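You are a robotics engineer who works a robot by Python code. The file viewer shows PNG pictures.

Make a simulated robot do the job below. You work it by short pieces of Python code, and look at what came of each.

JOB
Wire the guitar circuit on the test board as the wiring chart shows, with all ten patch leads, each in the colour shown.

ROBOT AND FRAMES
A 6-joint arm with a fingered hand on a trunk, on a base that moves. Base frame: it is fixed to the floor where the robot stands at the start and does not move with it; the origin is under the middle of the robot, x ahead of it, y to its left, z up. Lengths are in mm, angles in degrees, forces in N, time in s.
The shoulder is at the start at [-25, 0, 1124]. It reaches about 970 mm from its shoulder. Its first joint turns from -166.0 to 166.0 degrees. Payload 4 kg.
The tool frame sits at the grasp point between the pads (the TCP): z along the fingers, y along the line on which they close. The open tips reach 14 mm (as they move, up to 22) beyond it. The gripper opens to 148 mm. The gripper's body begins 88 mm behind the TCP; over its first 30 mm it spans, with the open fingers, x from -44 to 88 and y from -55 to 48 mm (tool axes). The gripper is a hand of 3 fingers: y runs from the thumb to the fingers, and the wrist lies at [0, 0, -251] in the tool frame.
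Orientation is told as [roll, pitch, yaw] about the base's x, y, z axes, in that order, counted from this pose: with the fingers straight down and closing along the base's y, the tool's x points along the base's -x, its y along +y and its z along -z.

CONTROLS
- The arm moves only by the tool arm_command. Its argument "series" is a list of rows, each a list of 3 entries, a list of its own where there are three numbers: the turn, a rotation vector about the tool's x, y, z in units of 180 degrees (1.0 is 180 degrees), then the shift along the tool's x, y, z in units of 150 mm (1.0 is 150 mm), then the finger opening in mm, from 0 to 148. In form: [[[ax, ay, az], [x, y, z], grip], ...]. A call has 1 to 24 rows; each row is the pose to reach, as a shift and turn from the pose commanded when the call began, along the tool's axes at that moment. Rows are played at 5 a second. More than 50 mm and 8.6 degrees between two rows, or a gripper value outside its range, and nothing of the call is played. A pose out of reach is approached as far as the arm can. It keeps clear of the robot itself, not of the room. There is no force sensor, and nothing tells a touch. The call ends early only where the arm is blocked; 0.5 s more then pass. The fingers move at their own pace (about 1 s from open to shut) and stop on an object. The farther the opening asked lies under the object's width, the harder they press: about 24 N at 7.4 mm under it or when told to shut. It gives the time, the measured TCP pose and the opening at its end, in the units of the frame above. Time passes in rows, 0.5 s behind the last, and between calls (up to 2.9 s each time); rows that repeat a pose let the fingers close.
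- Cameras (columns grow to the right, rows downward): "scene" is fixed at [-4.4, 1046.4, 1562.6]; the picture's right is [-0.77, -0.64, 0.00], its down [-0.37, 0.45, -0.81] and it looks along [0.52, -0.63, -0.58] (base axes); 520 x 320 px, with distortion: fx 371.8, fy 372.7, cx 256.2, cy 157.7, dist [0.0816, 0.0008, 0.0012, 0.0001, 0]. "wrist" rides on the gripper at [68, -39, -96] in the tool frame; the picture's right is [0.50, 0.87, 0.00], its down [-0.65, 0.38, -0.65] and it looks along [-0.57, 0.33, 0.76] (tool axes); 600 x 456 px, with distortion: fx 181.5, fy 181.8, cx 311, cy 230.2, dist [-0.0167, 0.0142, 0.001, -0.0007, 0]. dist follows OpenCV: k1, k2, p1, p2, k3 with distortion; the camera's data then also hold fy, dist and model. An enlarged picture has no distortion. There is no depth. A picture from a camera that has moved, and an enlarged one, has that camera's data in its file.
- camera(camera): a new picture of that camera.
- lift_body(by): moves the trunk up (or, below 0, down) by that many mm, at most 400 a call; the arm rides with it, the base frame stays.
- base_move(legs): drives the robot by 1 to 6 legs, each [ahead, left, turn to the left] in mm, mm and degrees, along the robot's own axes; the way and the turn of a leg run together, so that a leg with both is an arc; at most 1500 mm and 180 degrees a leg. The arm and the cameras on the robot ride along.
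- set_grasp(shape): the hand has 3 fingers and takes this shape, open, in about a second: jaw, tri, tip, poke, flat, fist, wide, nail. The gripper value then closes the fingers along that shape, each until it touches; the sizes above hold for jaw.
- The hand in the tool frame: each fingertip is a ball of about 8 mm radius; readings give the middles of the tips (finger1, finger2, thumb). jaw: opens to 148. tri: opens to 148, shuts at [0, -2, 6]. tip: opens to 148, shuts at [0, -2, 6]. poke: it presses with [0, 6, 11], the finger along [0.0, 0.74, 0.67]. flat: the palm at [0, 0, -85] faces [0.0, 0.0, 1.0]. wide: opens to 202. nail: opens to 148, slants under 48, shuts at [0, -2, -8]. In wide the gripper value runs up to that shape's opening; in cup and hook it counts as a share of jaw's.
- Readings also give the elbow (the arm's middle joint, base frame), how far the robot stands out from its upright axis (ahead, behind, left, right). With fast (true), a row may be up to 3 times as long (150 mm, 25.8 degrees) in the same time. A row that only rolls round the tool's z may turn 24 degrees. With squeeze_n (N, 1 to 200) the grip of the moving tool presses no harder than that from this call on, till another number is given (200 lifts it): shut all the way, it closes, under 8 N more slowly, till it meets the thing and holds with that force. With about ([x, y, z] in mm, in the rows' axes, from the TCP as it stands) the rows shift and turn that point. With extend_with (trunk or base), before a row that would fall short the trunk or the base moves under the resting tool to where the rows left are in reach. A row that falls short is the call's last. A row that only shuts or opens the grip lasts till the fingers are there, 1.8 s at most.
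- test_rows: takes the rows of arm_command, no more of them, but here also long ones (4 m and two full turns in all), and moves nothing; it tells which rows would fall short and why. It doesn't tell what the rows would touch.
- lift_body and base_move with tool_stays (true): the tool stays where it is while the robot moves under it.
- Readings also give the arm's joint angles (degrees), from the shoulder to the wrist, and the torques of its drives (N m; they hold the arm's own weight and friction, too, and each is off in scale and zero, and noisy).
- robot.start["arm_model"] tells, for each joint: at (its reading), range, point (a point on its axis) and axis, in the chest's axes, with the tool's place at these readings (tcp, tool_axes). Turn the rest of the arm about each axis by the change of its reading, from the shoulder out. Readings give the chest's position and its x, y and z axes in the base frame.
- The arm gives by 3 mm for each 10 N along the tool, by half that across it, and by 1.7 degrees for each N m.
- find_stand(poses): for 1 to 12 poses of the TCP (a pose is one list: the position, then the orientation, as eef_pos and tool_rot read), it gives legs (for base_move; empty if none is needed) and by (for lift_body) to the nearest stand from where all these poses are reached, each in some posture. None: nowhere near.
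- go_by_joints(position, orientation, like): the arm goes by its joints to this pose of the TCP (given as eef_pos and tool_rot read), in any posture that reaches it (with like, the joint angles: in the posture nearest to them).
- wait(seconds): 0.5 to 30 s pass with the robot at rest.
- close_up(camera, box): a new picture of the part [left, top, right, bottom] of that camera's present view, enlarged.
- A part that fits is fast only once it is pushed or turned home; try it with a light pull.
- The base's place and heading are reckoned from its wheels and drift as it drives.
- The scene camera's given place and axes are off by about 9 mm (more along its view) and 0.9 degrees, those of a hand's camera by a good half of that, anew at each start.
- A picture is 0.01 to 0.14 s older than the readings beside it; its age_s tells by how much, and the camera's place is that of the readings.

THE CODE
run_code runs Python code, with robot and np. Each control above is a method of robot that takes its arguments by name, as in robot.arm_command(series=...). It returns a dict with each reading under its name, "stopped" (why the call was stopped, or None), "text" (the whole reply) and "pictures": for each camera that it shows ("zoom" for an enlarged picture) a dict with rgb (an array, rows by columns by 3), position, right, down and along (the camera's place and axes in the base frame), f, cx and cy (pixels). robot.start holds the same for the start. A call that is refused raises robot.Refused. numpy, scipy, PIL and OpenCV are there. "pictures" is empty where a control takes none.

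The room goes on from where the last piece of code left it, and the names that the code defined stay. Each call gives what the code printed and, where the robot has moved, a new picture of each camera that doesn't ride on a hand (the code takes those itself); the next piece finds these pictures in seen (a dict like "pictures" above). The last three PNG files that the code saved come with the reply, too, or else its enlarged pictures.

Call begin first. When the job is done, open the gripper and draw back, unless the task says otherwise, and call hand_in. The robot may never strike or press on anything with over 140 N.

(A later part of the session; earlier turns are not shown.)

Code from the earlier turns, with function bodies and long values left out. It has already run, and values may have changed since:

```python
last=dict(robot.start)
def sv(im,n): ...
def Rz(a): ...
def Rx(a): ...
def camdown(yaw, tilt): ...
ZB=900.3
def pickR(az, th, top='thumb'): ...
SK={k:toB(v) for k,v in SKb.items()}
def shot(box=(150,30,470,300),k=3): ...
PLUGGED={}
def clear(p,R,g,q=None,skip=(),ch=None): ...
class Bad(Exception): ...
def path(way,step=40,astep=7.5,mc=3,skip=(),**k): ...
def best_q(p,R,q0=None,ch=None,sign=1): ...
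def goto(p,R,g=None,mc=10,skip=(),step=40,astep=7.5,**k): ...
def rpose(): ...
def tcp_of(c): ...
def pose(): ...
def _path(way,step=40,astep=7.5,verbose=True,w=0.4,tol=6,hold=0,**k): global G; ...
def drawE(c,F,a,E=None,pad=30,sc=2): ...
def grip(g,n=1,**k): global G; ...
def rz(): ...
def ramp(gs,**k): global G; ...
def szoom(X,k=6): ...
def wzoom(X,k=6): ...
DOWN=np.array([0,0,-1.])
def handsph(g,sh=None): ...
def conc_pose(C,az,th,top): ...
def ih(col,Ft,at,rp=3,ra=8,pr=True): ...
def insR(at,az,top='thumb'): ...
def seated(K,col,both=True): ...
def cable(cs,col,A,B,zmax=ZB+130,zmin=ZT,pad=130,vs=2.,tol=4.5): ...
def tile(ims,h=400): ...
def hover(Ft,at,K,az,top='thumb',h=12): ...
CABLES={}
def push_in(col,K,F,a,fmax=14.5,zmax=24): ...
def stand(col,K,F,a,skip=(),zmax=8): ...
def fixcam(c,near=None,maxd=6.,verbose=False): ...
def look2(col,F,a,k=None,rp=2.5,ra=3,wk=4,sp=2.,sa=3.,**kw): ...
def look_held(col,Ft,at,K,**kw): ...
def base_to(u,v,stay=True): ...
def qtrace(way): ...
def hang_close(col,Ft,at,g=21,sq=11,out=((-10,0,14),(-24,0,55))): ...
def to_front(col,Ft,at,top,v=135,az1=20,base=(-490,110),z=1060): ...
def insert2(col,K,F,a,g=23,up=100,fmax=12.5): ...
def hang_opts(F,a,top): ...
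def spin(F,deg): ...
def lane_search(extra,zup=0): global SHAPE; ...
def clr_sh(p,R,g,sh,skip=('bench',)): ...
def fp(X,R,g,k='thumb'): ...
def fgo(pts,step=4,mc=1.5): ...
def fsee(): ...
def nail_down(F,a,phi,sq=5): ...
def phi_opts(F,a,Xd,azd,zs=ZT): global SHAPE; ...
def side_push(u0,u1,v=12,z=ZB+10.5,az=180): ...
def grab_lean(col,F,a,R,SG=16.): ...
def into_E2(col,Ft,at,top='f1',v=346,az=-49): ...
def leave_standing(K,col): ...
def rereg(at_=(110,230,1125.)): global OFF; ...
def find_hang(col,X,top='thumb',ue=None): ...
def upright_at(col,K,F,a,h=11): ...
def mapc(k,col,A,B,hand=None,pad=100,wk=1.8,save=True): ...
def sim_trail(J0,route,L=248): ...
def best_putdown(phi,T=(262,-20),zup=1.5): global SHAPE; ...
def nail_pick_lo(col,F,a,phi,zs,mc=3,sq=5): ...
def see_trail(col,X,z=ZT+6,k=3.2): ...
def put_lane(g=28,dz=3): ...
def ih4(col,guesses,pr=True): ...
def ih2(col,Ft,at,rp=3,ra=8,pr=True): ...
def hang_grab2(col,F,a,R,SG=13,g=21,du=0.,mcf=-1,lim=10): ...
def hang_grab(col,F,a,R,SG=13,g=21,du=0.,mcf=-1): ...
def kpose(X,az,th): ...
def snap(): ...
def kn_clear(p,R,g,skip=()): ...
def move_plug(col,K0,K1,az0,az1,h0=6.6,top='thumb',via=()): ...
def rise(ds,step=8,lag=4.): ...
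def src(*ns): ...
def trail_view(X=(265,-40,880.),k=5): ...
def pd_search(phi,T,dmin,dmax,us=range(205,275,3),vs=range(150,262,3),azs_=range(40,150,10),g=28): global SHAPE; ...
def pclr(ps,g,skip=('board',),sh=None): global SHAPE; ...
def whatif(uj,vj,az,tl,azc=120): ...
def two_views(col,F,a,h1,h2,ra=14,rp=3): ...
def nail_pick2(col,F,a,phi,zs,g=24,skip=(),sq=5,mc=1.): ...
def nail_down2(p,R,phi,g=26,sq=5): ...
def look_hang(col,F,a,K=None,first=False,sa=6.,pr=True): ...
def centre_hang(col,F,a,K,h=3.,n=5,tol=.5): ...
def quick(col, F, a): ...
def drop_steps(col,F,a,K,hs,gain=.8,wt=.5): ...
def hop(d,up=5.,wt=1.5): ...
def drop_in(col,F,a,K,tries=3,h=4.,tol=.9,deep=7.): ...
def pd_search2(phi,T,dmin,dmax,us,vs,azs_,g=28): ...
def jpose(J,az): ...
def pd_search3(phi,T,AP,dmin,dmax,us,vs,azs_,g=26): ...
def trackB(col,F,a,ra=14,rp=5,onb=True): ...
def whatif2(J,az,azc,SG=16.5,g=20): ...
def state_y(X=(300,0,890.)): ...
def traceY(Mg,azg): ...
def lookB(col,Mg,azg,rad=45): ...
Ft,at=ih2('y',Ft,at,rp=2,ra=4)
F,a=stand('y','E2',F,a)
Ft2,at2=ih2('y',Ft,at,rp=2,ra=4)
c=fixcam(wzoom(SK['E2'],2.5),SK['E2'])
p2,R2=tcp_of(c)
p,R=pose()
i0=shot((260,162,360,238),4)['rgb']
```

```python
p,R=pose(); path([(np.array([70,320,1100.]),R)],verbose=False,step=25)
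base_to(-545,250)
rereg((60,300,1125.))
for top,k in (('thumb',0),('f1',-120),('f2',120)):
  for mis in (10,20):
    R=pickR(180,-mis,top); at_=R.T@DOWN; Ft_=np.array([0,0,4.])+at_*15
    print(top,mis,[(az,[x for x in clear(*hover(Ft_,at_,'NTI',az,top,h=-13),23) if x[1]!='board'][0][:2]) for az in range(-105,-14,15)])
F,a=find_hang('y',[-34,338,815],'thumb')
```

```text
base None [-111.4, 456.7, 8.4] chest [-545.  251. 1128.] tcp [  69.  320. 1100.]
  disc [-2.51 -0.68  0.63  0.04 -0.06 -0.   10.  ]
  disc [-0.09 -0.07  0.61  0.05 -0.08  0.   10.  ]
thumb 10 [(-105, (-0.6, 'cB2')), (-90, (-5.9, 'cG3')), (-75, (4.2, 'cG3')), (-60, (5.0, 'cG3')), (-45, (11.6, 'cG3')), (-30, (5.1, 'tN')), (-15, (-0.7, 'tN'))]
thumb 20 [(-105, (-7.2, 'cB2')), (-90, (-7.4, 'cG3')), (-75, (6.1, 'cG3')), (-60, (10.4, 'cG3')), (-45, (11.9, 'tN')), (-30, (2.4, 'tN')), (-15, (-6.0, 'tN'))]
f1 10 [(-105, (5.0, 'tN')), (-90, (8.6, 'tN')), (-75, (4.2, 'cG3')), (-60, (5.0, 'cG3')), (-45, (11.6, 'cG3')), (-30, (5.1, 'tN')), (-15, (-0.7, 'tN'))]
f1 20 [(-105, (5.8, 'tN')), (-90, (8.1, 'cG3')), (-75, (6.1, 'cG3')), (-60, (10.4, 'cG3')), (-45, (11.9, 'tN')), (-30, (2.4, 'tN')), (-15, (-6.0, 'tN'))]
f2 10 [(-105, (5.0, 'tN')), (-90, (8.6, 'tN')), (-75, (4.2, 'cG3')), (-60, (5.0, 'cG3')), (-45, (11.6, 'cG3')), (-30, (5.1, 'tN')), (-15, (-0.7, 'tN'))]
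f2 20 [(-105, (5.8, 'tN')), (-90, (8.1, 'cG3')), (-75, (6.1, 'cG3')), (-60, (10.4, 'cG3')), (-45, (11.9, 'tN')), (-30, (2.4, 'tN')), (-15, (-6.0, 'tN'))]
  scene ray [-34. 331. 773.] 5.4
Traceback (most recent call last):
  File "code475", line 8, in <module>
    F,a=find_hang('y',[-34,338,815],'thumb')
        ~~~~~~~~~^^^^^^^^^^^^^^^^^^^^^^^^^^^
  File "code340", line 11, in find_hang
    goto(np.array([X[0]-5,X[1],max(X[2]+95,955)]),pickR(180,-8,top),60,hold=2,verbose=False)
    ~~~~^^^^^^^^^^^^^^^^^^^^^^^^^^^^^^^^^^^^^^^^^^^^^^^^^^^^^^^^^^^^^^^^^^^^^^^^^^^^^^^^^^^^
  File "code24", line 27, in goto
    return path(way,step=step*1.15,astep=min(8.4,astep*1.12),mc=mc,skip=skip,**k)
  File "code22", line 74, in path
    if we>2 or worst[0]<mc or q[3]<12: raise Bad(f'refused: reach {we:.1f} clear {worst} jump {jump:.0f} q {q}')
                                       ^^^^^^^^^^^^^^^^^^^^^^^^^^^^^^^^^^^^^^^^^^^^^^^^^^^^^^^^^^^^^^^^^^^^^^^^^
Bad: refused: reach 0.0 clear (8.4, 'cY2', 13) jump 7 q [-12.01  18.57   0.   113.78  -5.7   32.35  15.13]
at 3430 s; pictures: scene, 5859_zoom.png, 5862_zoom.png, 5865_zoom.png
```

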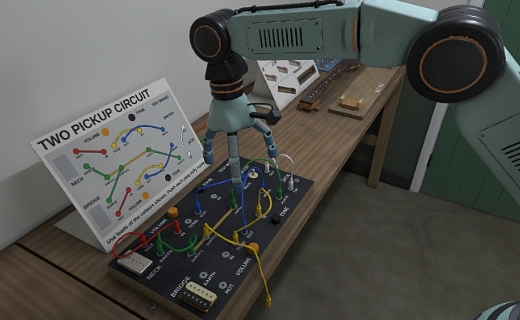

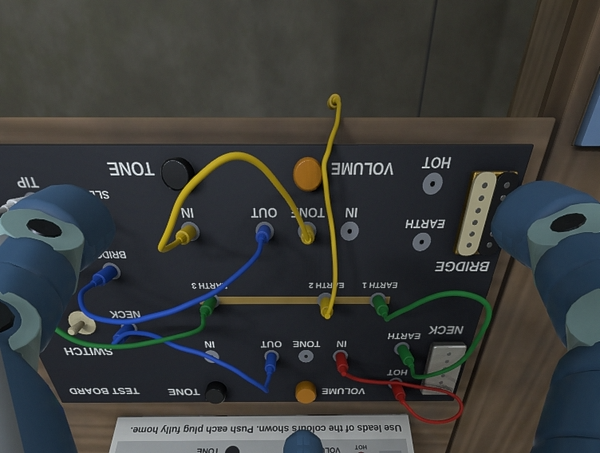

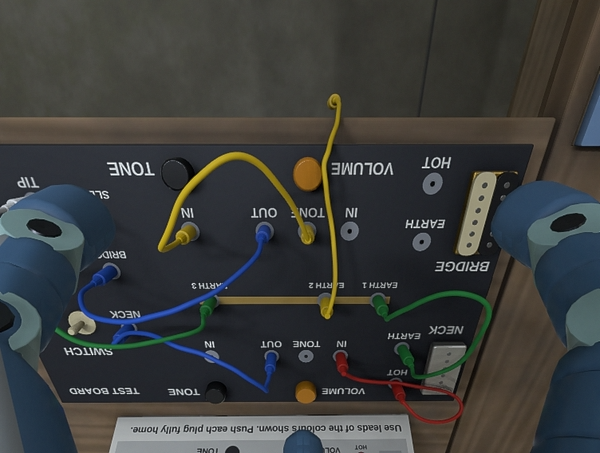

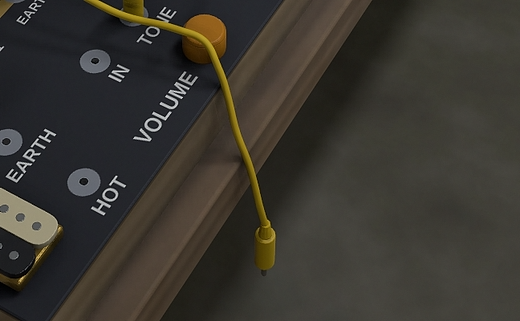

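```python
goto(np.array([-60,345,1060.]),pickR(180,-8,'thumb'),60,verbose=False)
F,a=find_hang('y',[-32,332,790],'thumb')
hang_opts(F,a,'thumb')
```

```text
scene ray [-32. 327. 767.] 5.5
  tri [-30.3 327.8 768. ] [2.0, 2.0]
  F [-36.25 336.29 777.72] az -49 tilt 2 (100, 70)
-15 0 [-13.  38.   0. 119. -75.   5.  86.] True [(-6.1, 'bench', 6)] [(7.8, 'bench', 3)] 14
-15 -12 [-19.  39.   0. 116. -73.  19.  86.] True [(-6.2, 'bench', 6)] [(6.9, 'bench', 4)] 17
-15 -20 [-23.  42.   0. 113. -71.  28.  85.] True [(-6.5, 'bench', 16)] [(5.9, 'bench', 6)] 23
-20 0 [ -13.   37.    0.  123. -142.    9.  153.] True [(-1.5, 'bench', 5)] [(13.7, 'bench', 3)] 19
-20 -12 [-20.  39.   0. 120. -97.  20. 111.] True [(-1.8, 'bench', 14)] [(13.5, 'bench', 3)] 21
-20 -20 [-24.  41.   0. 117. -87.  28. 102.] True [(-2.1, 'bench', 14)] [(13.2, 'bench', 3)] 26
-25 0 [ -14.   38.    0.  126. -156.   17.  168.] True [(1.6, 'bench', 4)] [(19.2, 'bench', 0)] 24
-25 -12 [ -21.   40.    0.  123. -117.   24.  131.] True [(1.2, 'bench', 14)] [(19.1, 'bench', 0)] 26
-25 -20 [ -25.   42.    0.  121. -103.   31.  118.] True [(0.5, 'bench', 13)] [(18.7, 'bench', 0)] 30
-30 0 None True [(4.7, 'bench', 4)] [(23.4, 'bench', 0)] 29
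-30 -12 [ -21.   40.    0.  126. -130.   30.  145.] True [(3.9, 'bench', 13)] [(23.2, 'bench', 0)] 31
-30 -20 [ -25.   42.    0.  124. -115.   35.  131.] True [(2.5, 'bench', 13)] [(22.7, 'bench', 0)] 34
at 3434 s; pictures: scene, a.png
```

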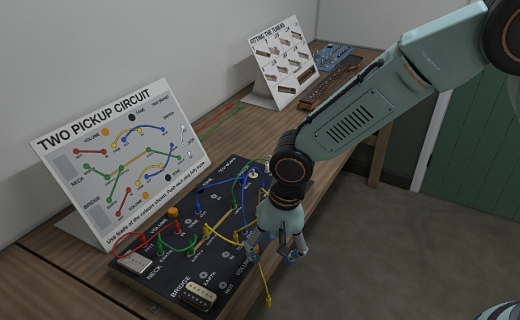

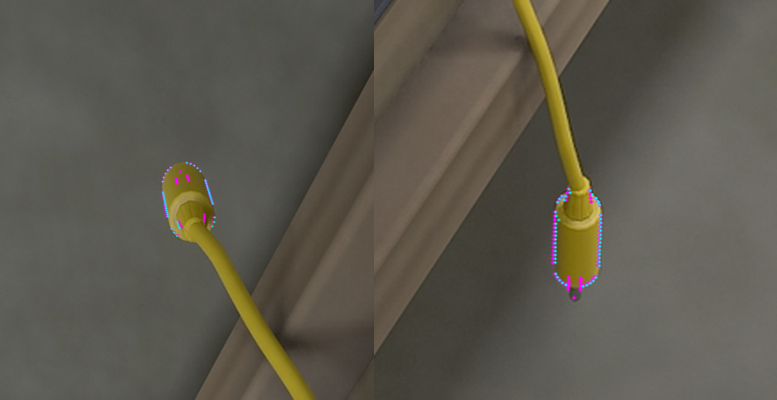

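```python
Rh_=Rx(-10)@pickR(180,-24,'thumb')
Ft,at=hang_grab('y',F,a,Rh_,SG=14,g=20,du=-1,mcf=-1.5)
print(np.round(last['joint angles']))
```

```text
look [-0.6  0.   1.3] [-0. -0. -1.] (61, 60)
  look [ 1.2 -0.7 -2.4] [-0.02  0.01 -1.  ] (63, 55)
  clr [(1.0, 'bench', 14)] contact -2.2 [-1.1  1.1  1.4]
   [ 2.7 -5.  19.3] [ 0.19 -0.42  0.89] s [-14.9 -20.8  -6.3] d [17.5 16.8 17.2] (63, 50)
[ -20.   39.    0.  124. -120.   21.  133.]
at 3441 s; pictures: scene, a.png
```

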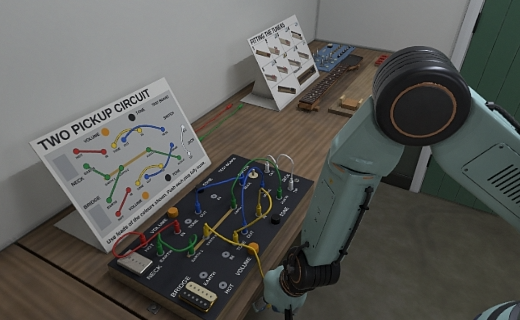

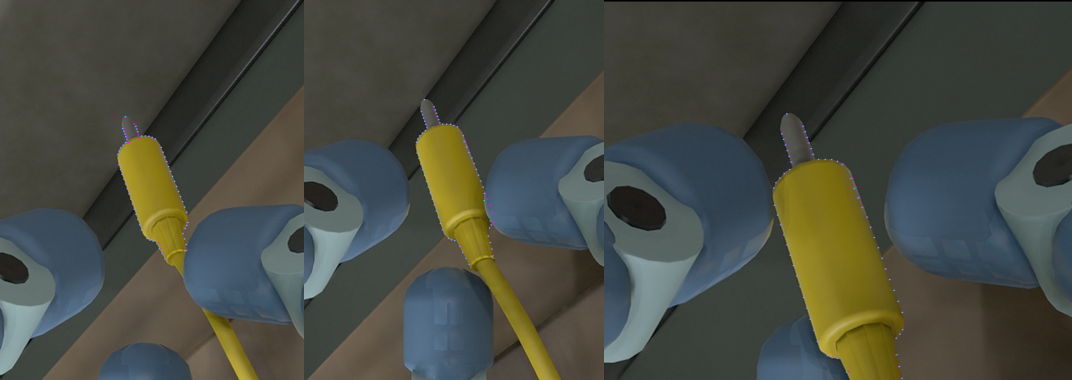

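```python
Ft,at=hang_close('y',Ft,at,g=20)
print(pose()[0].round(),np.round(last['joint angles']))
```

```text
[ 0.3 -5.4 19.3] [ 0.06 -0.39  0.92] ang 23.1 s [-16.9 -19.8 -11. ] d [13.  11.2 13.1] (42, 30) gap 15.3
   in [5.3, 6.2, 7.1] r [12.8 12.7 13.2] z [5.5 3.5 4.1] 15.3 3443.7
   [ 0.5 -4.8 19.1] [ 0.07 -0.31  0.95] ang 18.7 s [-16.6 -18.4 -12.3] d [12.2 10.5 13.4] (41, 28) gap 15.4
   in [5.2, 6.2, 6.5] r [11.9 11.4 13.7] z [4.5 3.8 3.3] 15.4 3446.5
[-63. 336. 852.] [ -21.   29.    0.  130. -110.   20.  124.]
at 3447 s; pictures: scene, a.png
```

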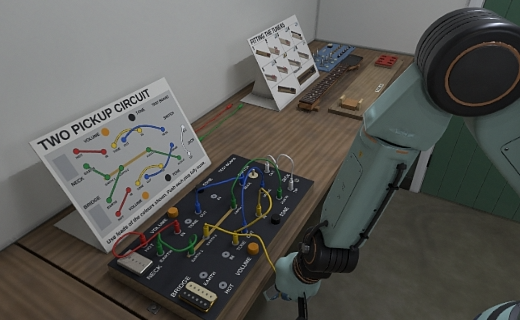

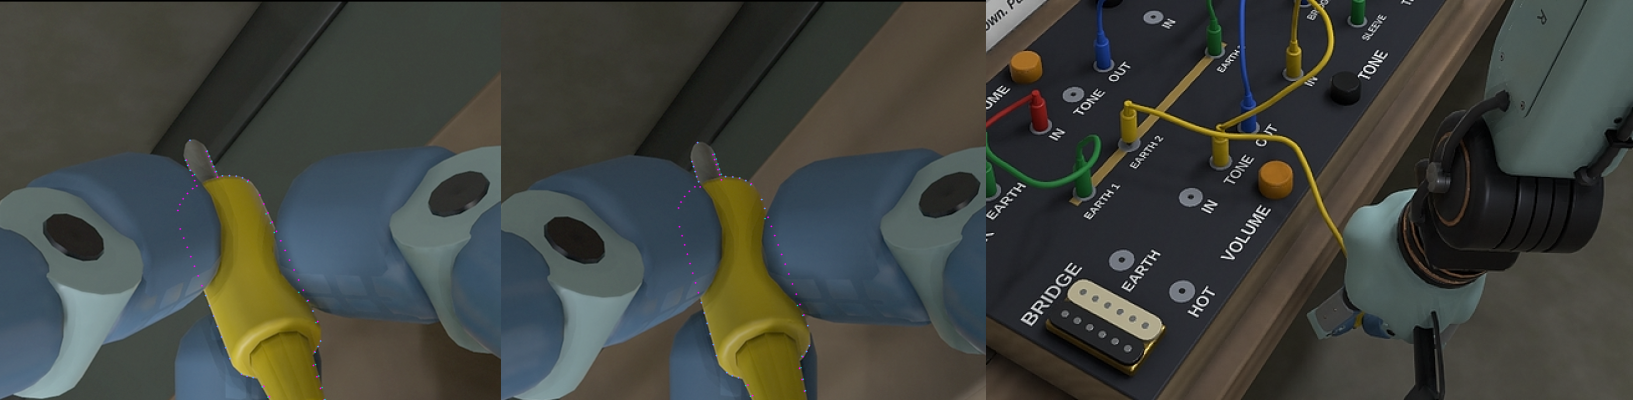

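```python
AN=SK['E2']+[0,0,43]
def anch(way): print('  anchor dist',[round(float(np.linalg.norm(w[0]+w[1]@(Ft-36*at)-AN))) for w in way])
way=[(np.array([-58,350,900.]),Rx(-22)@pickR(180,-24,'thumb')),(np.array([-45,345,975.]),Rx(-22)@pickR(180,-6,'thumb')),(np.array([5,330,1062.]),pickR(205,-5,'thumb'))]
anch(way); qtrace(way); path(way,step=10,astep=4,w=.3); print(*rz())
i0=szoom(np.array([80,320,980.]),2.2)['rgb']
base_to(-400,190); print(*rz())
sv(tile([i0,szoom(np.array([80,320,980.]),2.2)['rgb']],420),'a.png')
```

```text
anchor dist [201, 187, 186]
  n 19 min q5 23.0 maxstep [ 2.  2.  0.  3. 10.  4. 11.] err 0.0 end [-10.  17.   0.  95.   0.  56. -17.]
at [   4.85  329.41 1062.3 ] gap 14.8 q [-10.  16.   0.  96.   1.  55. -17.] clr (25.8, 'bench', 0)
r [11.9 11.4 12.3] z [4.5 3.8 4.6] 14.8 3452.9
  base None [39.4, 419.4, 8.6] chest [-402.  189. 1128.] tcp [   1.  330. 1062.]
r [11.9 11.8 12.3] z [4.5 4.3 4.6] 14.8 3456.8
at 3457 s; pictures: scene, a.png
```

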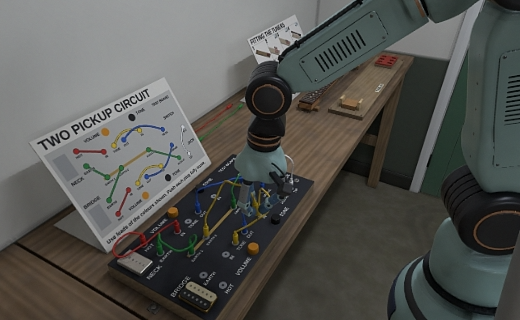

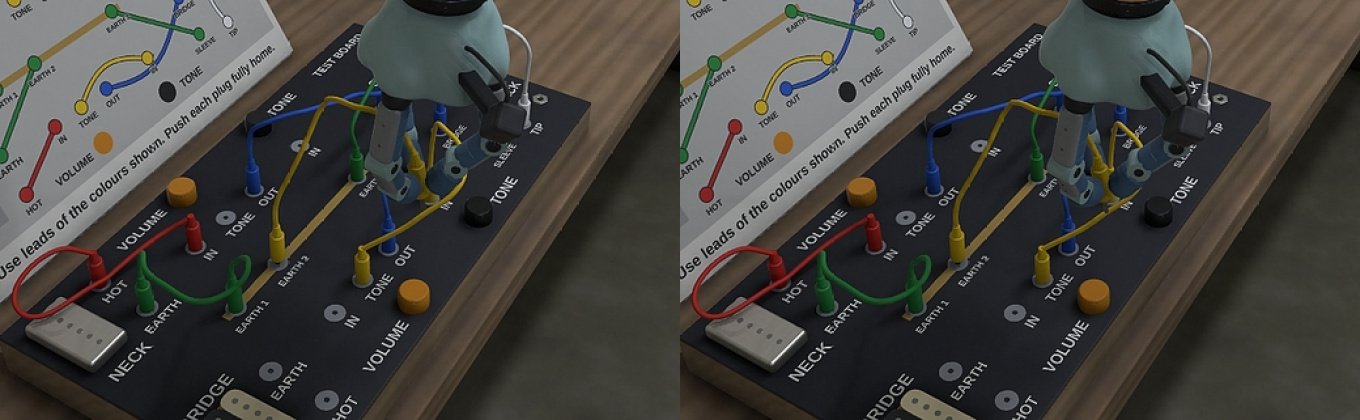

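```python
Ft,at=ih2('y',Ft,at,ra=5)
for az in (-62,-55,-50,-45,-40):
    print(az,[[x for x in clear(*hover(Ft,at,'NTI',az,'thumb',h=h),g) if x[1]!='board'][0] for h,g in ((40,15),(12,15),(-13,15),(-13,23))],clear(*hover(Ft,at,'NTI',az,'thumb',h=-13),15)[0])
way=[(np.array([60,265,1090.]),pickR(245,-5,'thumb')),(np.array([140,210,1085.]),insR(at,-75,'thumb')),(np.array([205,192,1040.]),insR(at,-50,'thumb'))]
anch(way); qtrace(way); path(way,step=10,astep=4,w=.3); print(*rz())
sv(tile([szoom(np.array([160,260,980.]),2.4)['rgb'],wzoom(np.array([190,230,950.]),1.3)['rgb']],450),'a.png')
```

```text
[ 0.5 -3.5 19.7] [ 0.07 -0.25  0.97] ang 15.0 s [-16.4 -18.2 -12.5] d [12.2 10.8 12.3] (34, 28) gap 14.8
-62 [(20.8, 'cB1', 5), (7.4, 'cG3', 6), (7.0, 'cG3', 6), (4.8, 'cG3', 6)] (2.3, 'board', 20)
-55 [(22.2, 'cG3', 5), (7.5, 'cG3', 6), (9.9, 'cG3', 7), (8.2, 'cG3', 7)] (2.3, 'board', 20)
-50 [(22.1, 'cG3', 5), (8.5, 'cG3', 6), (12.1, 'cG3', 7), (10.4, 'cG3', 7)] (2.3, 'board', 20)
-45 [(22.4, 'cG3', 5), (10.1, 'cG3', 6), (14.1, 'tN', 22), (12.9, 'cG3', 7)] (2.3, 'board', 20)
-40 [(23.2, 'cG3', 5), (12.0, 'cG3', 6), (11.8, 'tN', 22), (10.7, 'tN', 22)] (2.3, 'board', 20)
  anchor dist [189, 196, 187]
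  n 28 min q5 48.0 maxstep [2. 2. 0. 3. 1. 2. 6.] err 0.1 end [   4.   33.    0.   72.   14.   75. -140.]
at [ 204.87  191.66 1039.86] gap 14.9 q [   4.   33.    0.   72.   14.   75. -140.] clr (54.7, 'cB1', 0)
r [11.9  9.8 12.3] z [4.5 3.3 4.6] 14.9 3464.3
at 3464 s; pictures: scene, a.png
```

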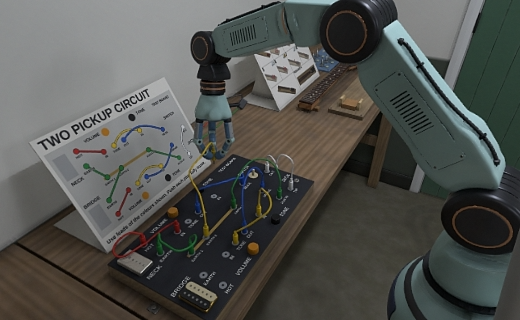

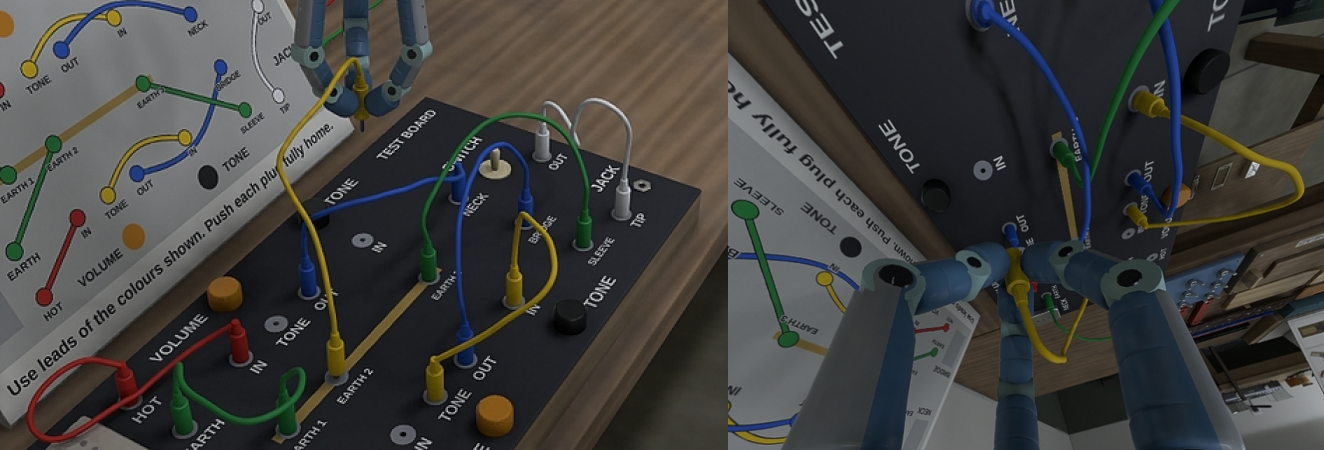

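```python
ph,Rh=hover(Ft,at,'NTI',-45,'thumb',h=12)
way=[(ph+[4,-3,45],Rh),(ph+[0,0,18],Rh),(ph,Rh)]; anch(way); qtrace(way)
path(way,step=9,astep=4,hold=2,w=.6,mc=3)
F,a=look_held('y',Ft,at,'NTI')
sv(tile([szoom(np.array([180,250,950.]),3.2)['rgb'],drawE(look2.c,F,a,look2.E[0],pad=70),drawE(look2.s,F,a,look2.E[1],pad=40)],420),'a.png')
```

```text
anchor dist [165, 152, 149]
  n 8 min q5 66.0 maxstep [0. 1. 0. 1. 0. 2. 1.] err 0.2 end [   3.   41.    0.   75.   14.   66. -146.]
at [210.39 195.6  946.23] gap 12.8 q [   3.   41.    0.   74.   14.   66. -146.] clr (12.8, 'cG3', 6)
  tip [ 1.2  2.4 12.9] axis [-0.02  0.05 -1.  ] (86, 57) [38, 48] fix [0.4 3.2]
at 3467 s; pictures: scene, a.png
```

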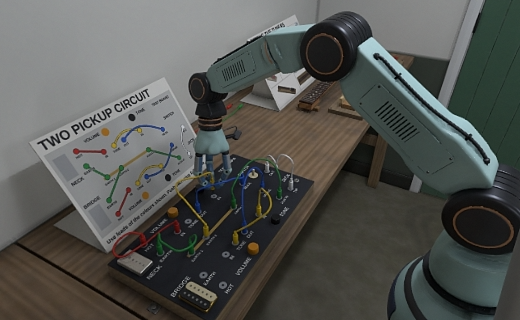

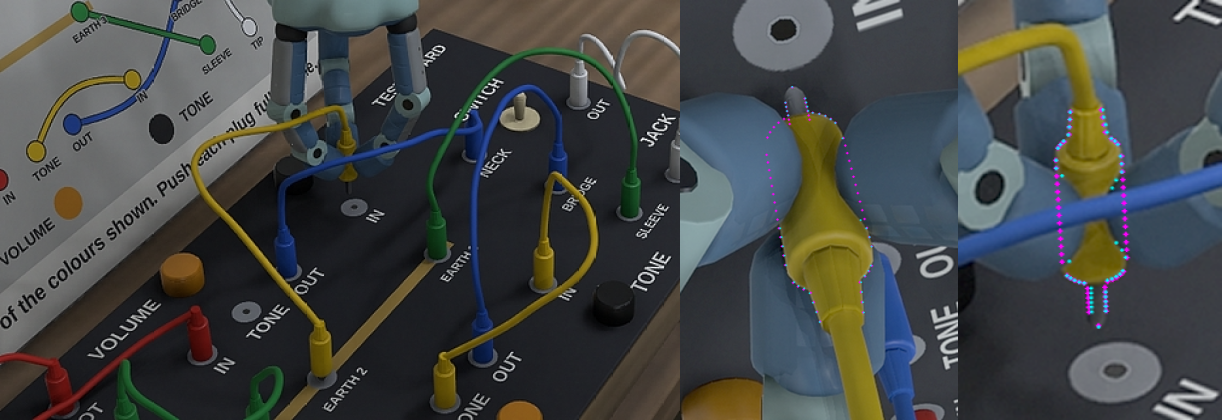

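```python
def insert3(col,K,F,a,fmax=12.5):
    F,a=stand(col,K,F,a,skip=('cables',),zmax=7); d=-(F+13.5*a-SK[K])[2]
    if d<5: raise Bad('not in')
    grip(4,3,squeeze_n=15); print('  ',*rz())
    z,f=push_in(col,K,F,a,fmax=fmax,zmax=22); h=seated(K,col,both=False)
    sv(tile([seated.im,szoom(SK[K]+[0,30,30],3)['rgb']],400),'b.png'); return h
h=insert3('y','NTI',F,a)
p,R=pose(); print([kn_clear(p+[0,0,z],R,23) for z in (0,15,30,45,60,80)])
```

```text
tip [0.4 0.  4.7] axis [ 0.01  0.01 -1.  ] (76, 57) [36, 40] fix [-0.4  0.5]
  tip [0.3 0.1 2.7] axis [ 0.    0.01 -1.  ] (73, 47) [38, 35] fix [-1.   2.2]
  push  -0:-0.1 2:0.6 5:1.8 7:3.3
  tip [ 0.3 -0.2 -6. ] axis [ 0.02  0.02 -1.  ] (69, 43) [35, 34] fix [0.2 2.1]
   r [11.9 11.  11.8] z [4.5 3.8 5.1] 12.6 3472.9
  push  8:1.8 11:5.2 13:7.2 15:9.1 16:6.0 18:7.8 19:9.3 21:12.0 22:17.3
  seated NTI [-0.01 -0.02  0.11] [ 0.01 -0.01 -1.  ] (33, 29)
[(13.5, 'cG3'), (9.4, 'cG3'), (4.9, 'cG3'), (8.5, 'cG3'), (16.1, 'cG3'), (30.1, 'cG3')]
at 3479 s; pictures: scene, a.png, b.png
```

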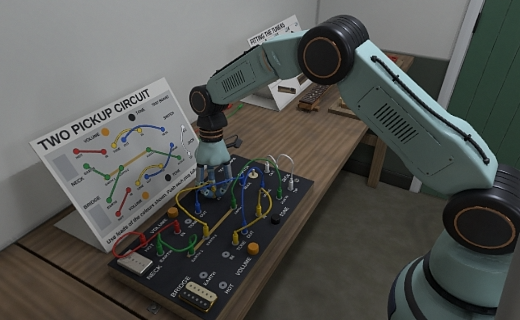

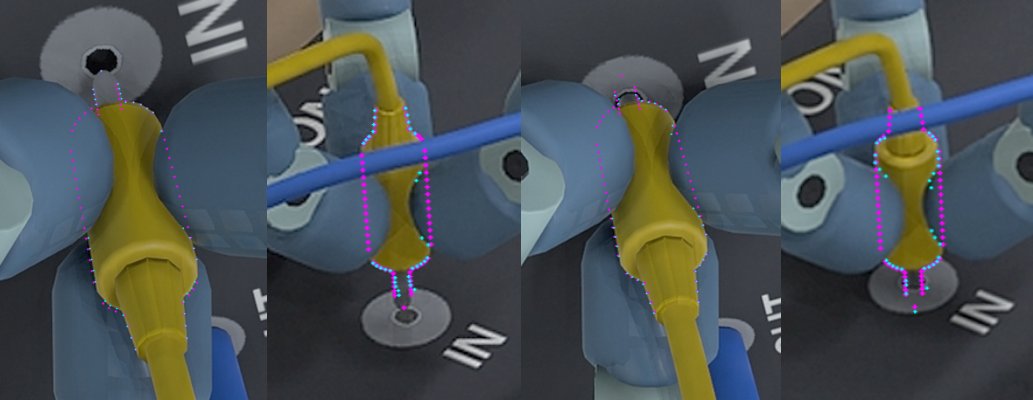

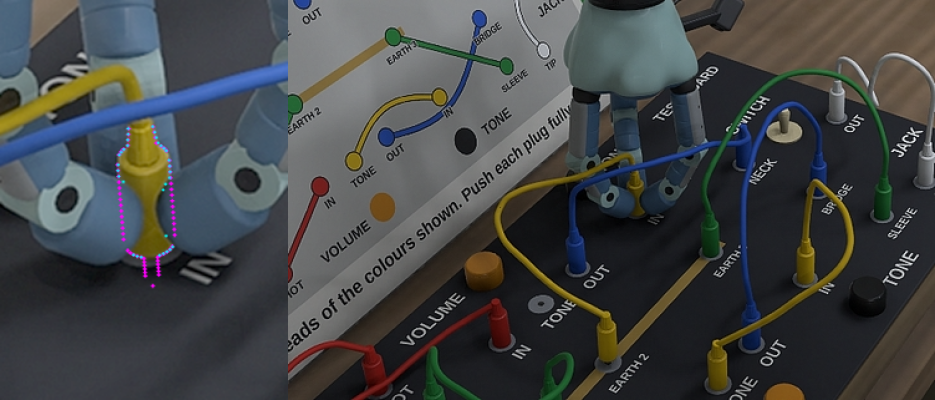

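```python
X=np.array([205,260,965.]); s_=fixcam(szoom(X,5),SK['NVT']); c_=wzoom(X,1.5)
try:
    C=cable([s_,c_],'y',SK['NTI']+[0,0,37],SK['E2']+[0,0,43],zmax=1080,zmin=ZB+8,pad=80); print(len(C)*5,C[::2].round().astype(int).tolist())
except Exception as e: print(e)
p,R=pose(); S=handsph(23,'jaw'); print([(p+R@S[i,:3]).round() for i in (3,6,13,16,23,26)])
sv(tile([s_['rgb'],c_['rgb']],520),'a.png')
```

```text
110 [[209, 198, 939], [209, 200, 949], [210, 207, 956], [211, 217, 959], [213, 226, 960], [210, 232, 966], [202, 228, 970], [194, 223, 972], [186, 227, 972], [180, 235, 970], [176, 243, 967]]
[array([177., 184., 923.]), array([165., 175., 951.]), array([218., 225., 926.]), array([226., 235., 956.]), array([233., 170., 915.]), array([247., 154., 939.])]
at 3479 s; pictures: a.png
```

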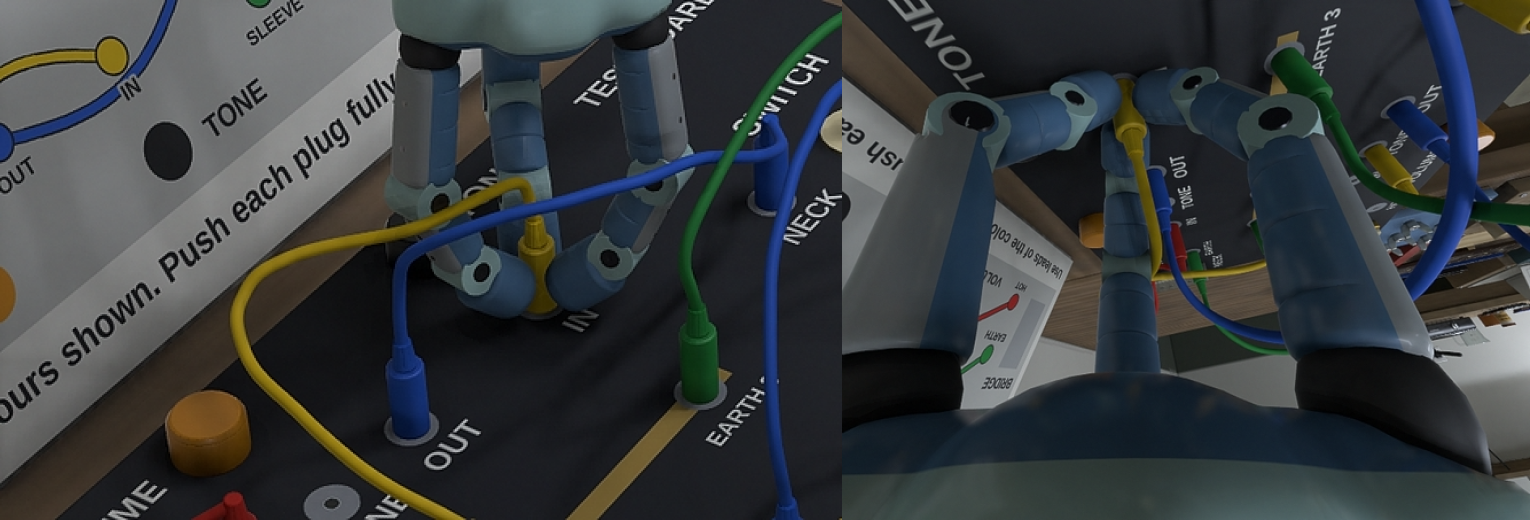

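```python
def rise2(way,step=6,lag=3.5,K=None):
    # way: (offset, turn about the vertical through K); stops and goes back a step if the hand lags
    p,R=pose(); c=p.copy() if K is None else SK[K].copy(); prev=(p,R); e0=None
    for d,t in way:
        Q=Rz(t); w=(c+Q@(p-c)+d,Q@R); ok=_path([w],step=step,astep=4,w=0,tol=9); e=rpose()[0]-w[0]
        if not ok or e[2]<-lag:
            print('  held back',d,e.round(1)); _path([prev],step=step,w=0,tol=30); raise Bad('snag')
        prev=w
ramp(list(np.linspace(12,23,8)),squeeze_n=5)
p,R=pose(); W_=[([0,0,10],-3),([1,0,20],-7),([3,-1,30],-8),([5,-2,42],-8),([7,-3,55],-8),([10,-4,70],-5),([12,-5,95],0),([12,-5,130],0)]
c=SK['NTI']; print([kn_clear(c+Rz(t)@(p-c)+d,Rz(t)@R,23) for d,t in W_])
rise2(W_,K='NTI'); PLUGGED['NTI']='y'
print(seated('NTI','y'))
sv(tile([seated.im,szoom(np.array([190,270,950.]),3.6)['rgb']],420),'a.png')
```

```text
[(8.7, 'cG3'), (4.7, 'cG3'), (5.1, 'cG3'), (10.0, 'cG3'), (18.2, 'cG3'), (28.4, 'cG3'), (46.7, 'cG3'), (76.0, 'cG3')]
  seated NTI [-0.12  0.1  -0.23] [-0.  0. -1.] (106, 99)
-0.22917299974994876
at 3489 s; pictures: scene, a.png
```

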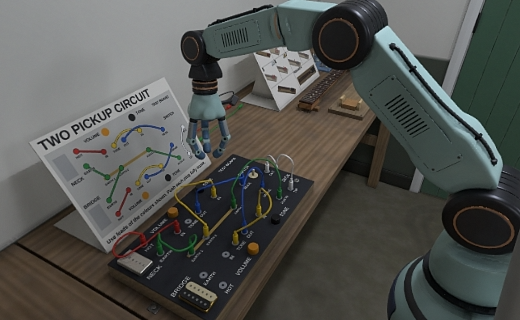

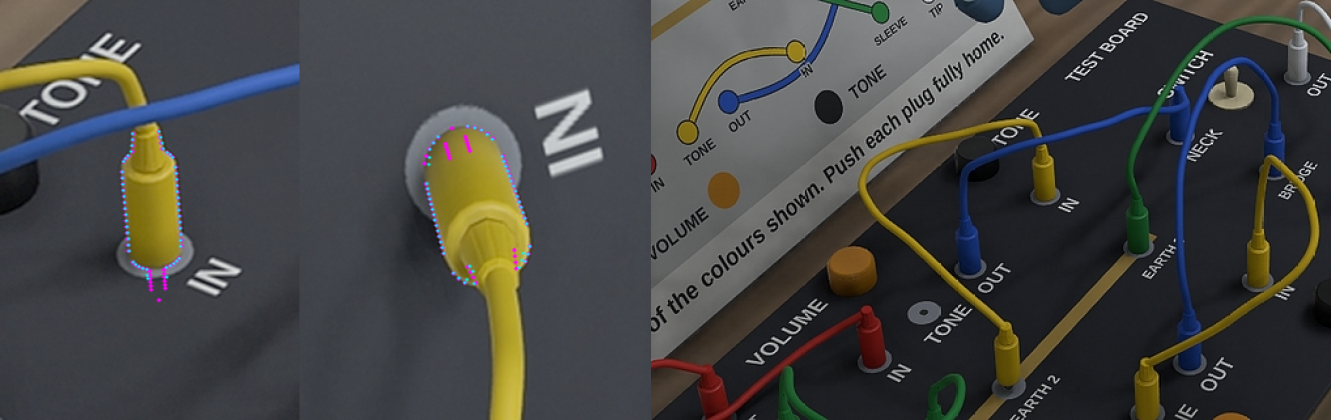

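```python
rereg((150,280,1125.))
mapc('Y1','y','NTI','E2',pad=110)
mapc('B1','b','NVO','SWN',save=False)
Ft_,at_=np.array([0,0,23.]),np.array([0,0,1.])
for az in (165,172,180,188,195,-60,60):
    p,R=conc_pose(SK['E2']+[0,0,6.5+19],az,0,'thumb'); q=best_q(p,R)
    print(az,q[6].round(),'E2',[x for x in clear(p,R,24,q,('pE2',)) if x[1]!='board'][:2],'NVT',[x for x in clear(*hover(Ft_,at_,'NVT',az,'thumb',h=-13),22,None,('cY1',)) if x[1]!='board'][:2],[x for x in clear(*hover(Ft_,at_,'NVT',az,'thumb',h=12),14,None,('cY1',)) if x[1]!='board'][:1])
```

```text
disc [-1.37  1.95  0.96  0.1  -0.08  0.14 14.5 ]
  disc [-0.07  0.19  1.01  0.06 -0.1   0.   14.  ]
Y1 250
[[210, 198, 939], [215, 206, 956], [224, 222, 961], [231, 240, 965], [242, 256, 966], [253, 273, 966], [255, 291, 960], [240, 303, 958], [221, 310, 957], [202, 314, 954], [183, 319, 952], [164, 324, 950], [146, 326, 943]]
B1 165
[[210, 267, 939], [207, 267, 959], [198, 267, 977], [183, 262, 988], [169, 249, 992], [157, 233, 992], [149, 216, 989], [146, 197, 984], [148, 182, 972]]
165 32.0 E2 [(12.8, 'cY1', 10), (22.3, 'cB1', 17)] NVT [(-1.7, 'pNVO', 14), (-1.6, 'cB1', 14)] [(3.8, 'cB1', 14)]
172 25.0 E2 [(12.6, 'cY1', 10), (20.4, 'cB1', 17)] NVT [(2.4, 'pNVO', 12), (3.1, 'cB1', 14)] [(7.0, 'cB1', 13)]
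180 17.0 E2 [(12.2, 'cY1', 11), (18.0, 'pE1', 3)] NVT [(6.0, 'pNVI', 2), (6.0, 'pNVO', 12)] [(10.9, 'cB1', 13)]
188 9.0 E2 [(11.5, 'cY1', 11), (13.9, 'pE1', 4)] NVT [(2.5, 'pNVI', 2), (5.5, 'cR1', 3)] [(12.4, 'pNVI', 1)]
195 2.0 E2 [(10.5, 'cY1', 11), (10.8, 'pE1', 4)] NVT [(-1.6, 'pNVI', 4), (2.6, 'cR1', 3)] [(11.1, 'pNVI', 2)]
-60 -103.0 E2 [(12.2, 'cY1', 21), (18.0, 'pE1', 13)] NVT [(6.0, 'pNVI', 12), (6.0, 'pNVO', 22)] [(10.9, 'cB1', 23)]
60 137.0 E2 [(12.2, 'cY1', 1), (18.0, 'pE1', 23)] NVT [(6.0, 'pNVI', 22), (6.0, 'pNVO', 2)] [(10.9, 'cB1', 3)]
at 3493 s; pictures: scene, a.png
```

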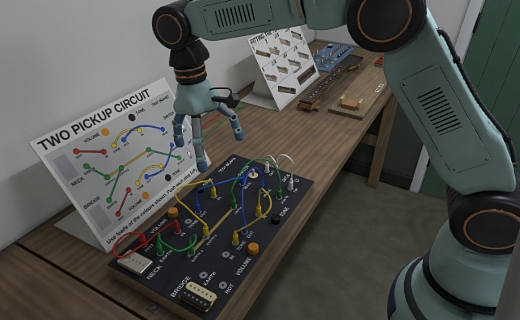

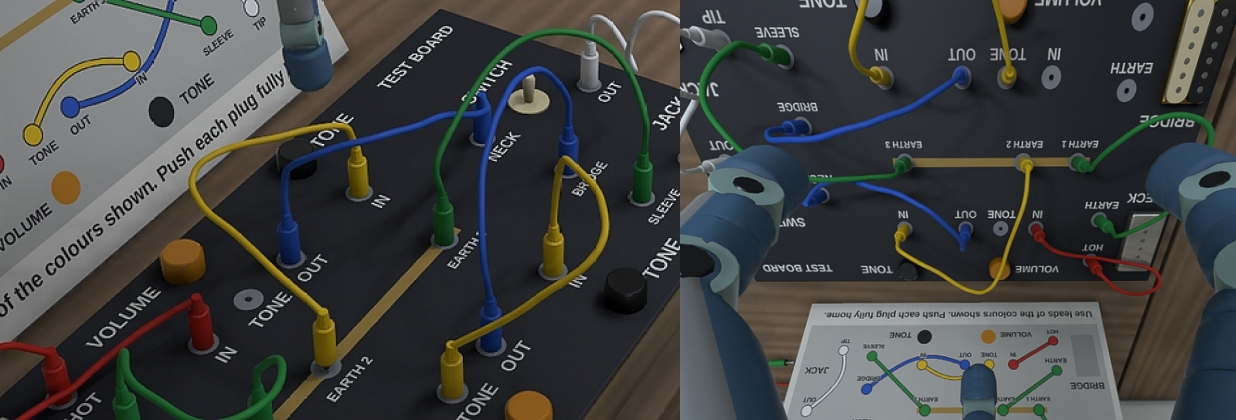

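```python
CY1=CABLES.pop('Y1')
F,a=move_plug('y','E2','NVT',180,180,h0=6.5,top='thumb',via=[((139,327,990),180),((209,309,992),180)])
print(*rz())
```

```text
hand off [-2.3 -0.  -0.9] 7
   r [12.3 10.3 11.1] z [4.4 3.9 4. ] 16.0 3501.4
   [-0.8  0.7 25.8] [0.01 0.02 1.  ] ang 1.3 s [-22.  -21.9 -22.1] d [12.4  9.3 11.4] (22, 20) gap 15.8
[5.7, 4.6, 6.1] r [11.7 10.3 11.1] z [3.6 3.9 4. ] 15.8 3503.7
at [208.55 309.2  952.08] gap 15.8 q [-13.  37.   0.  80.  -2.  57.  14.] clr (13.6, 'cB1', 13)
  tip [ 0.4  0.6 13.6] axis [ 0.01 -0.02 -1.  ] (65, 48) [22, 43] fix [ 1.4 -0.4]
r [11.7 10.3 11.1] z [3.6 3.9 4. ] 15.8 3507.4
at 3507 s; pictures: scene, c.png
```

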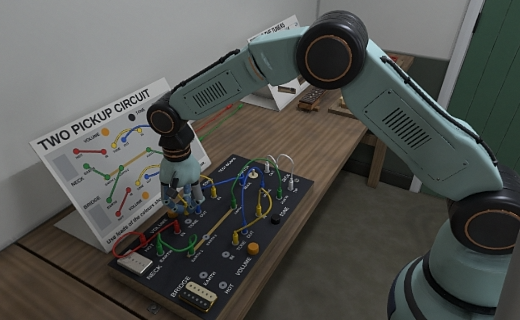

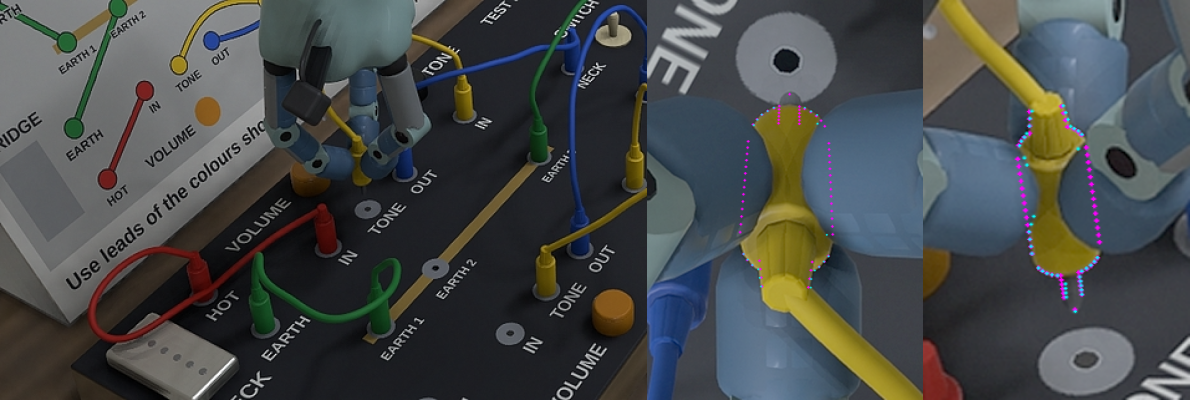

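```python
h=insert3('y','NVT',F,a)
p,R=pose(); print([kn_clear(p+[0,0,z],R,22) for z in (0,15,30,45,60,80)])
X=np.array([260,270,965.]); sv(tile([szoom(X,4)['rgb'],wzoom(X,1.3)['rgb']],500),'c.png')
```

```text
tip [0.5 0.6 4.2] axis [ 0.02 -0.02 -1.  ] (63, 47) [21, 42] fix [ 2.1 -0.8]
  tip [-0.4  0.2  2. ] axis [ 0.01 -0.01 -1.  ] (63, 47) [21, 42] fix [ 0.4 -0.6]
  push  0:-0.1 3:1.4 5:3.1 8:4.1
  tip [ 0.1 -0.2 -5.8] axis [ 0.02  0.01 -1.  ] (61, 50) [21, 40] fix [0.3 0.2]
   r [11.2 10.3 10.9] z [4.9 3.9 2.8] 15.9 3513.4
  push  8:2.6 11:5.1 13:7.4 15:6.7 16:6.0 18:8.2 19:9.6 21:15.1
  seated NVT [ 0.01 -0.    0.05] [ 0.02 -0.01 -1.  ] (32, 26)
[(8.4, 'cB1'), (11.3, 'cB1'), (15.0, 'cB1'), (22.4, 'cB1'), (31.8, 'cB1'), (46.7, 'cB1')]
at 3519 s; pictures: scene, a.png, b.png, c.png
```

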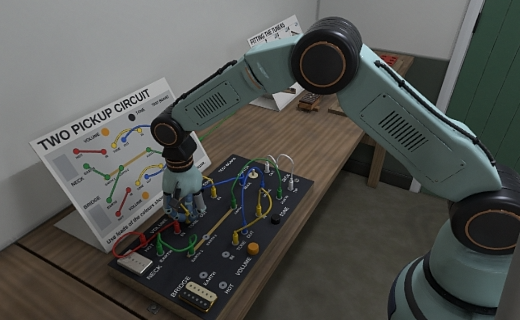

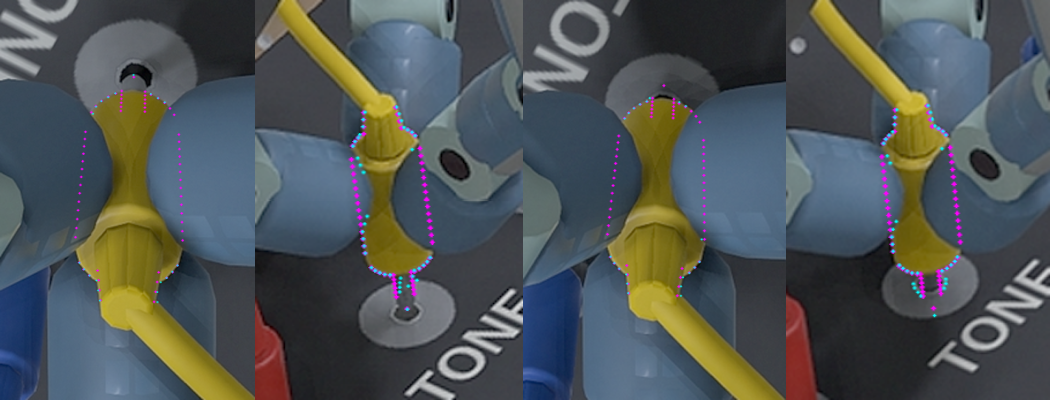

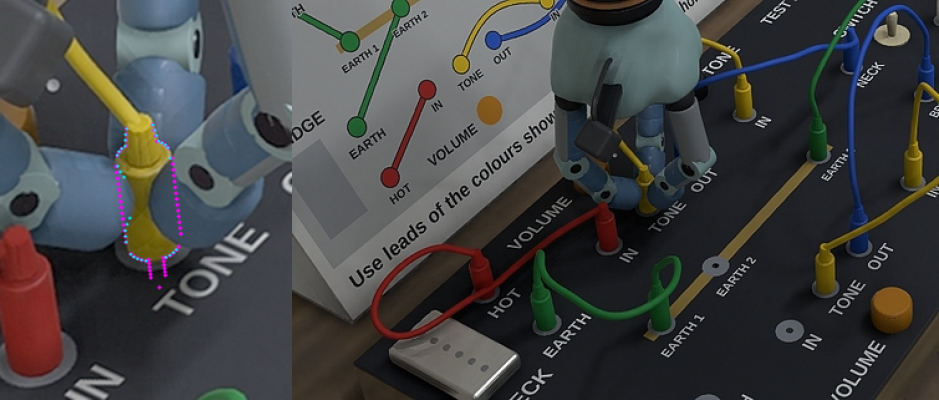

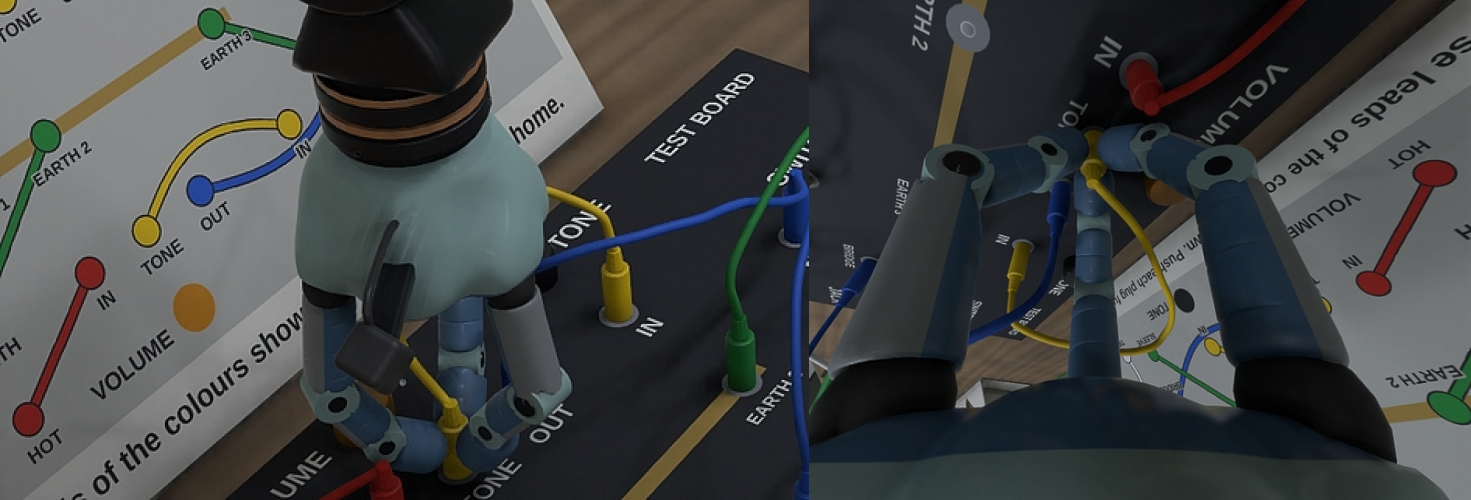

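```python
ramp(list(np.linspace(13,22,8)),squeeze_n=5)
rise2([([0,0,8],0),([0,0,16],0),([0,1,24],0),([0,2,33],0),([0,4,43],0),([0,6,55],0),([-2,8,70],0),([-5,10,90],0),([-8,12,125],0),([-10,12,165],0)],K='NVT'); PLUGGED['NVT']='y'
print(seated('NVT','y')); i0=seated.im
rereg((150,280,1135.))
mapc('Y1','y','NTI','NVT',pad=130)
for K in ('NTI','NVO','NVI'): seated(K,PLUGGED[K])
sv(i0,'b.png')
```

```text
seated NVT [ 0.07 -0.19 -0.5 ] [ 0. -0. -1.] (107, 99)
-0.5020252306248949
  disc [ 0.49 -0.03  0.74  0.05 -0.2  -0.04 14.5 ]
Y1 25
[[208, 198, 938], [196, 212, 946]]
  seated NTI [-0.01 -0.1  -0.3 ] [ 0.   -0.01 -1.  ] (108, 96)
  seated NVO [ 0.01  0.03 -0.18] [ 0. -0. -1.] (101, 90)
  seated NVI [ 0.02  0.05 -0.13] [ 0.01 -0.   -1.  ] (100, 92)
at 3534 s; pictures: scene, a.png, b.png
```

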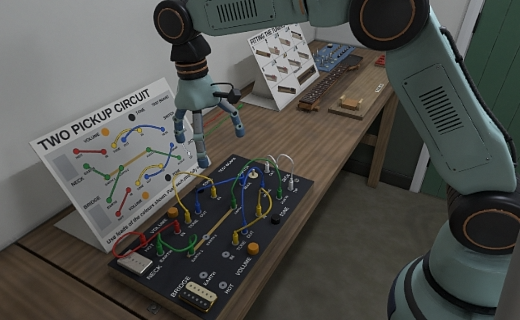

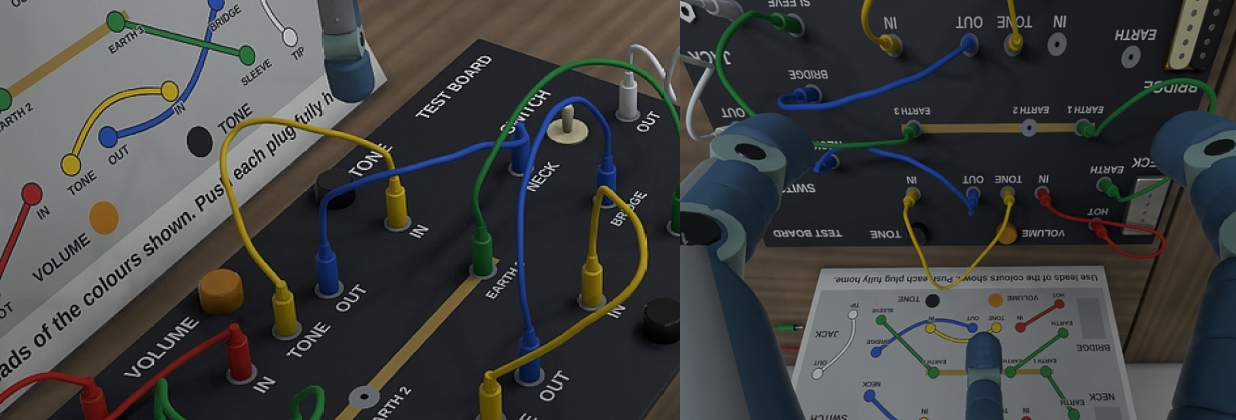

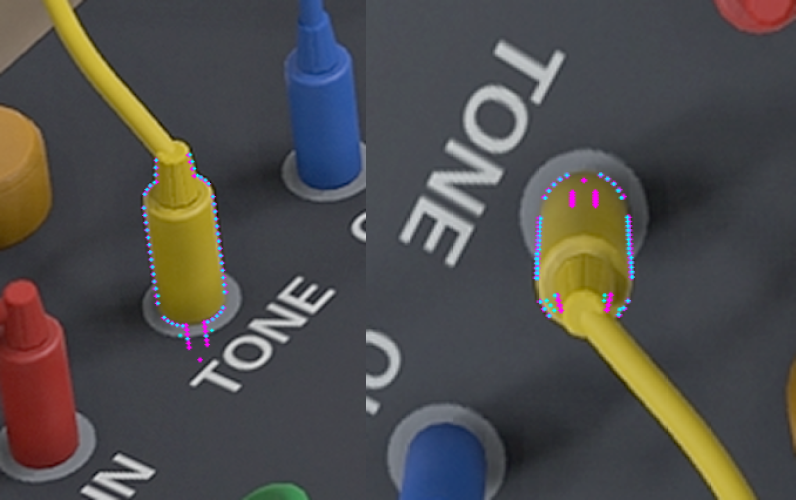

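```python
def mapc2(k,col,A,B,X,wk=1.8,sk=3.3,pad=110,tol=4.5):
    X=np.array(X,float); cs=[fixcam(szoom(X,sk),SK[A]),fixcam(wzoom(X,wk),SK[A])]
    C=cable(cs,col,SK[A]+[0,0,37],SK[B]+[0,0,37],pad=pad,zmin=ZB+8,zmax=ZB+150,tol=tol); print(k,len(C)*5,C[::5].round().astype(int).tolist())
    if 220<len(C)*5<290: CABLES[k]=C
    return cs
goto(np.array([230,250,1135.]),camdown(0,8),135,hold=2,verbose=False)
cs=mapc2('Y1','y','NTI','NVT',(250,250,965),tol=6)
goto(np.array([140,400,1125.]),camdown(0,8),135,hold=2,verbose=False)
mapc2('G1','g','NE','E1',(150,420,960))
goto(np.array([150,200,1135.]),camdown(0,8),135,hold=2,verbose=False)
mapc2('B1','b','NVO','SWN',(170,200,965),pad=45)
sv(tile([cs[0]['rgb'],cs[1]['rgb']],420),'a.png')
```

```text
Y1 245 [[210, 198, 939], [220, 202, 959], [243, 210, 964], [267, 216, 966], [290, 223, 966], [301, 241, 957], [289, 260, 948], [270, 275, 943], [250, 289, 940], [229, 302, 940]]
G1 235 [[199, 419, 939], [188, 425, 960], [173, 436, 977], [152, 445, 986], [128, 450, 988], [105, 444, 988], [97, 421, 985], [106, 400, 978], [116, 390, 958], [130, 384, 938]]
B1 160 [[209, 268, 939], [207, 265, 964], [190, 256, 980], [171, 252, 992], [156, 232, 992], [147, 209, 988], [145, 186, 979]]
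at 3539 s; pictures: scene, a.png
```

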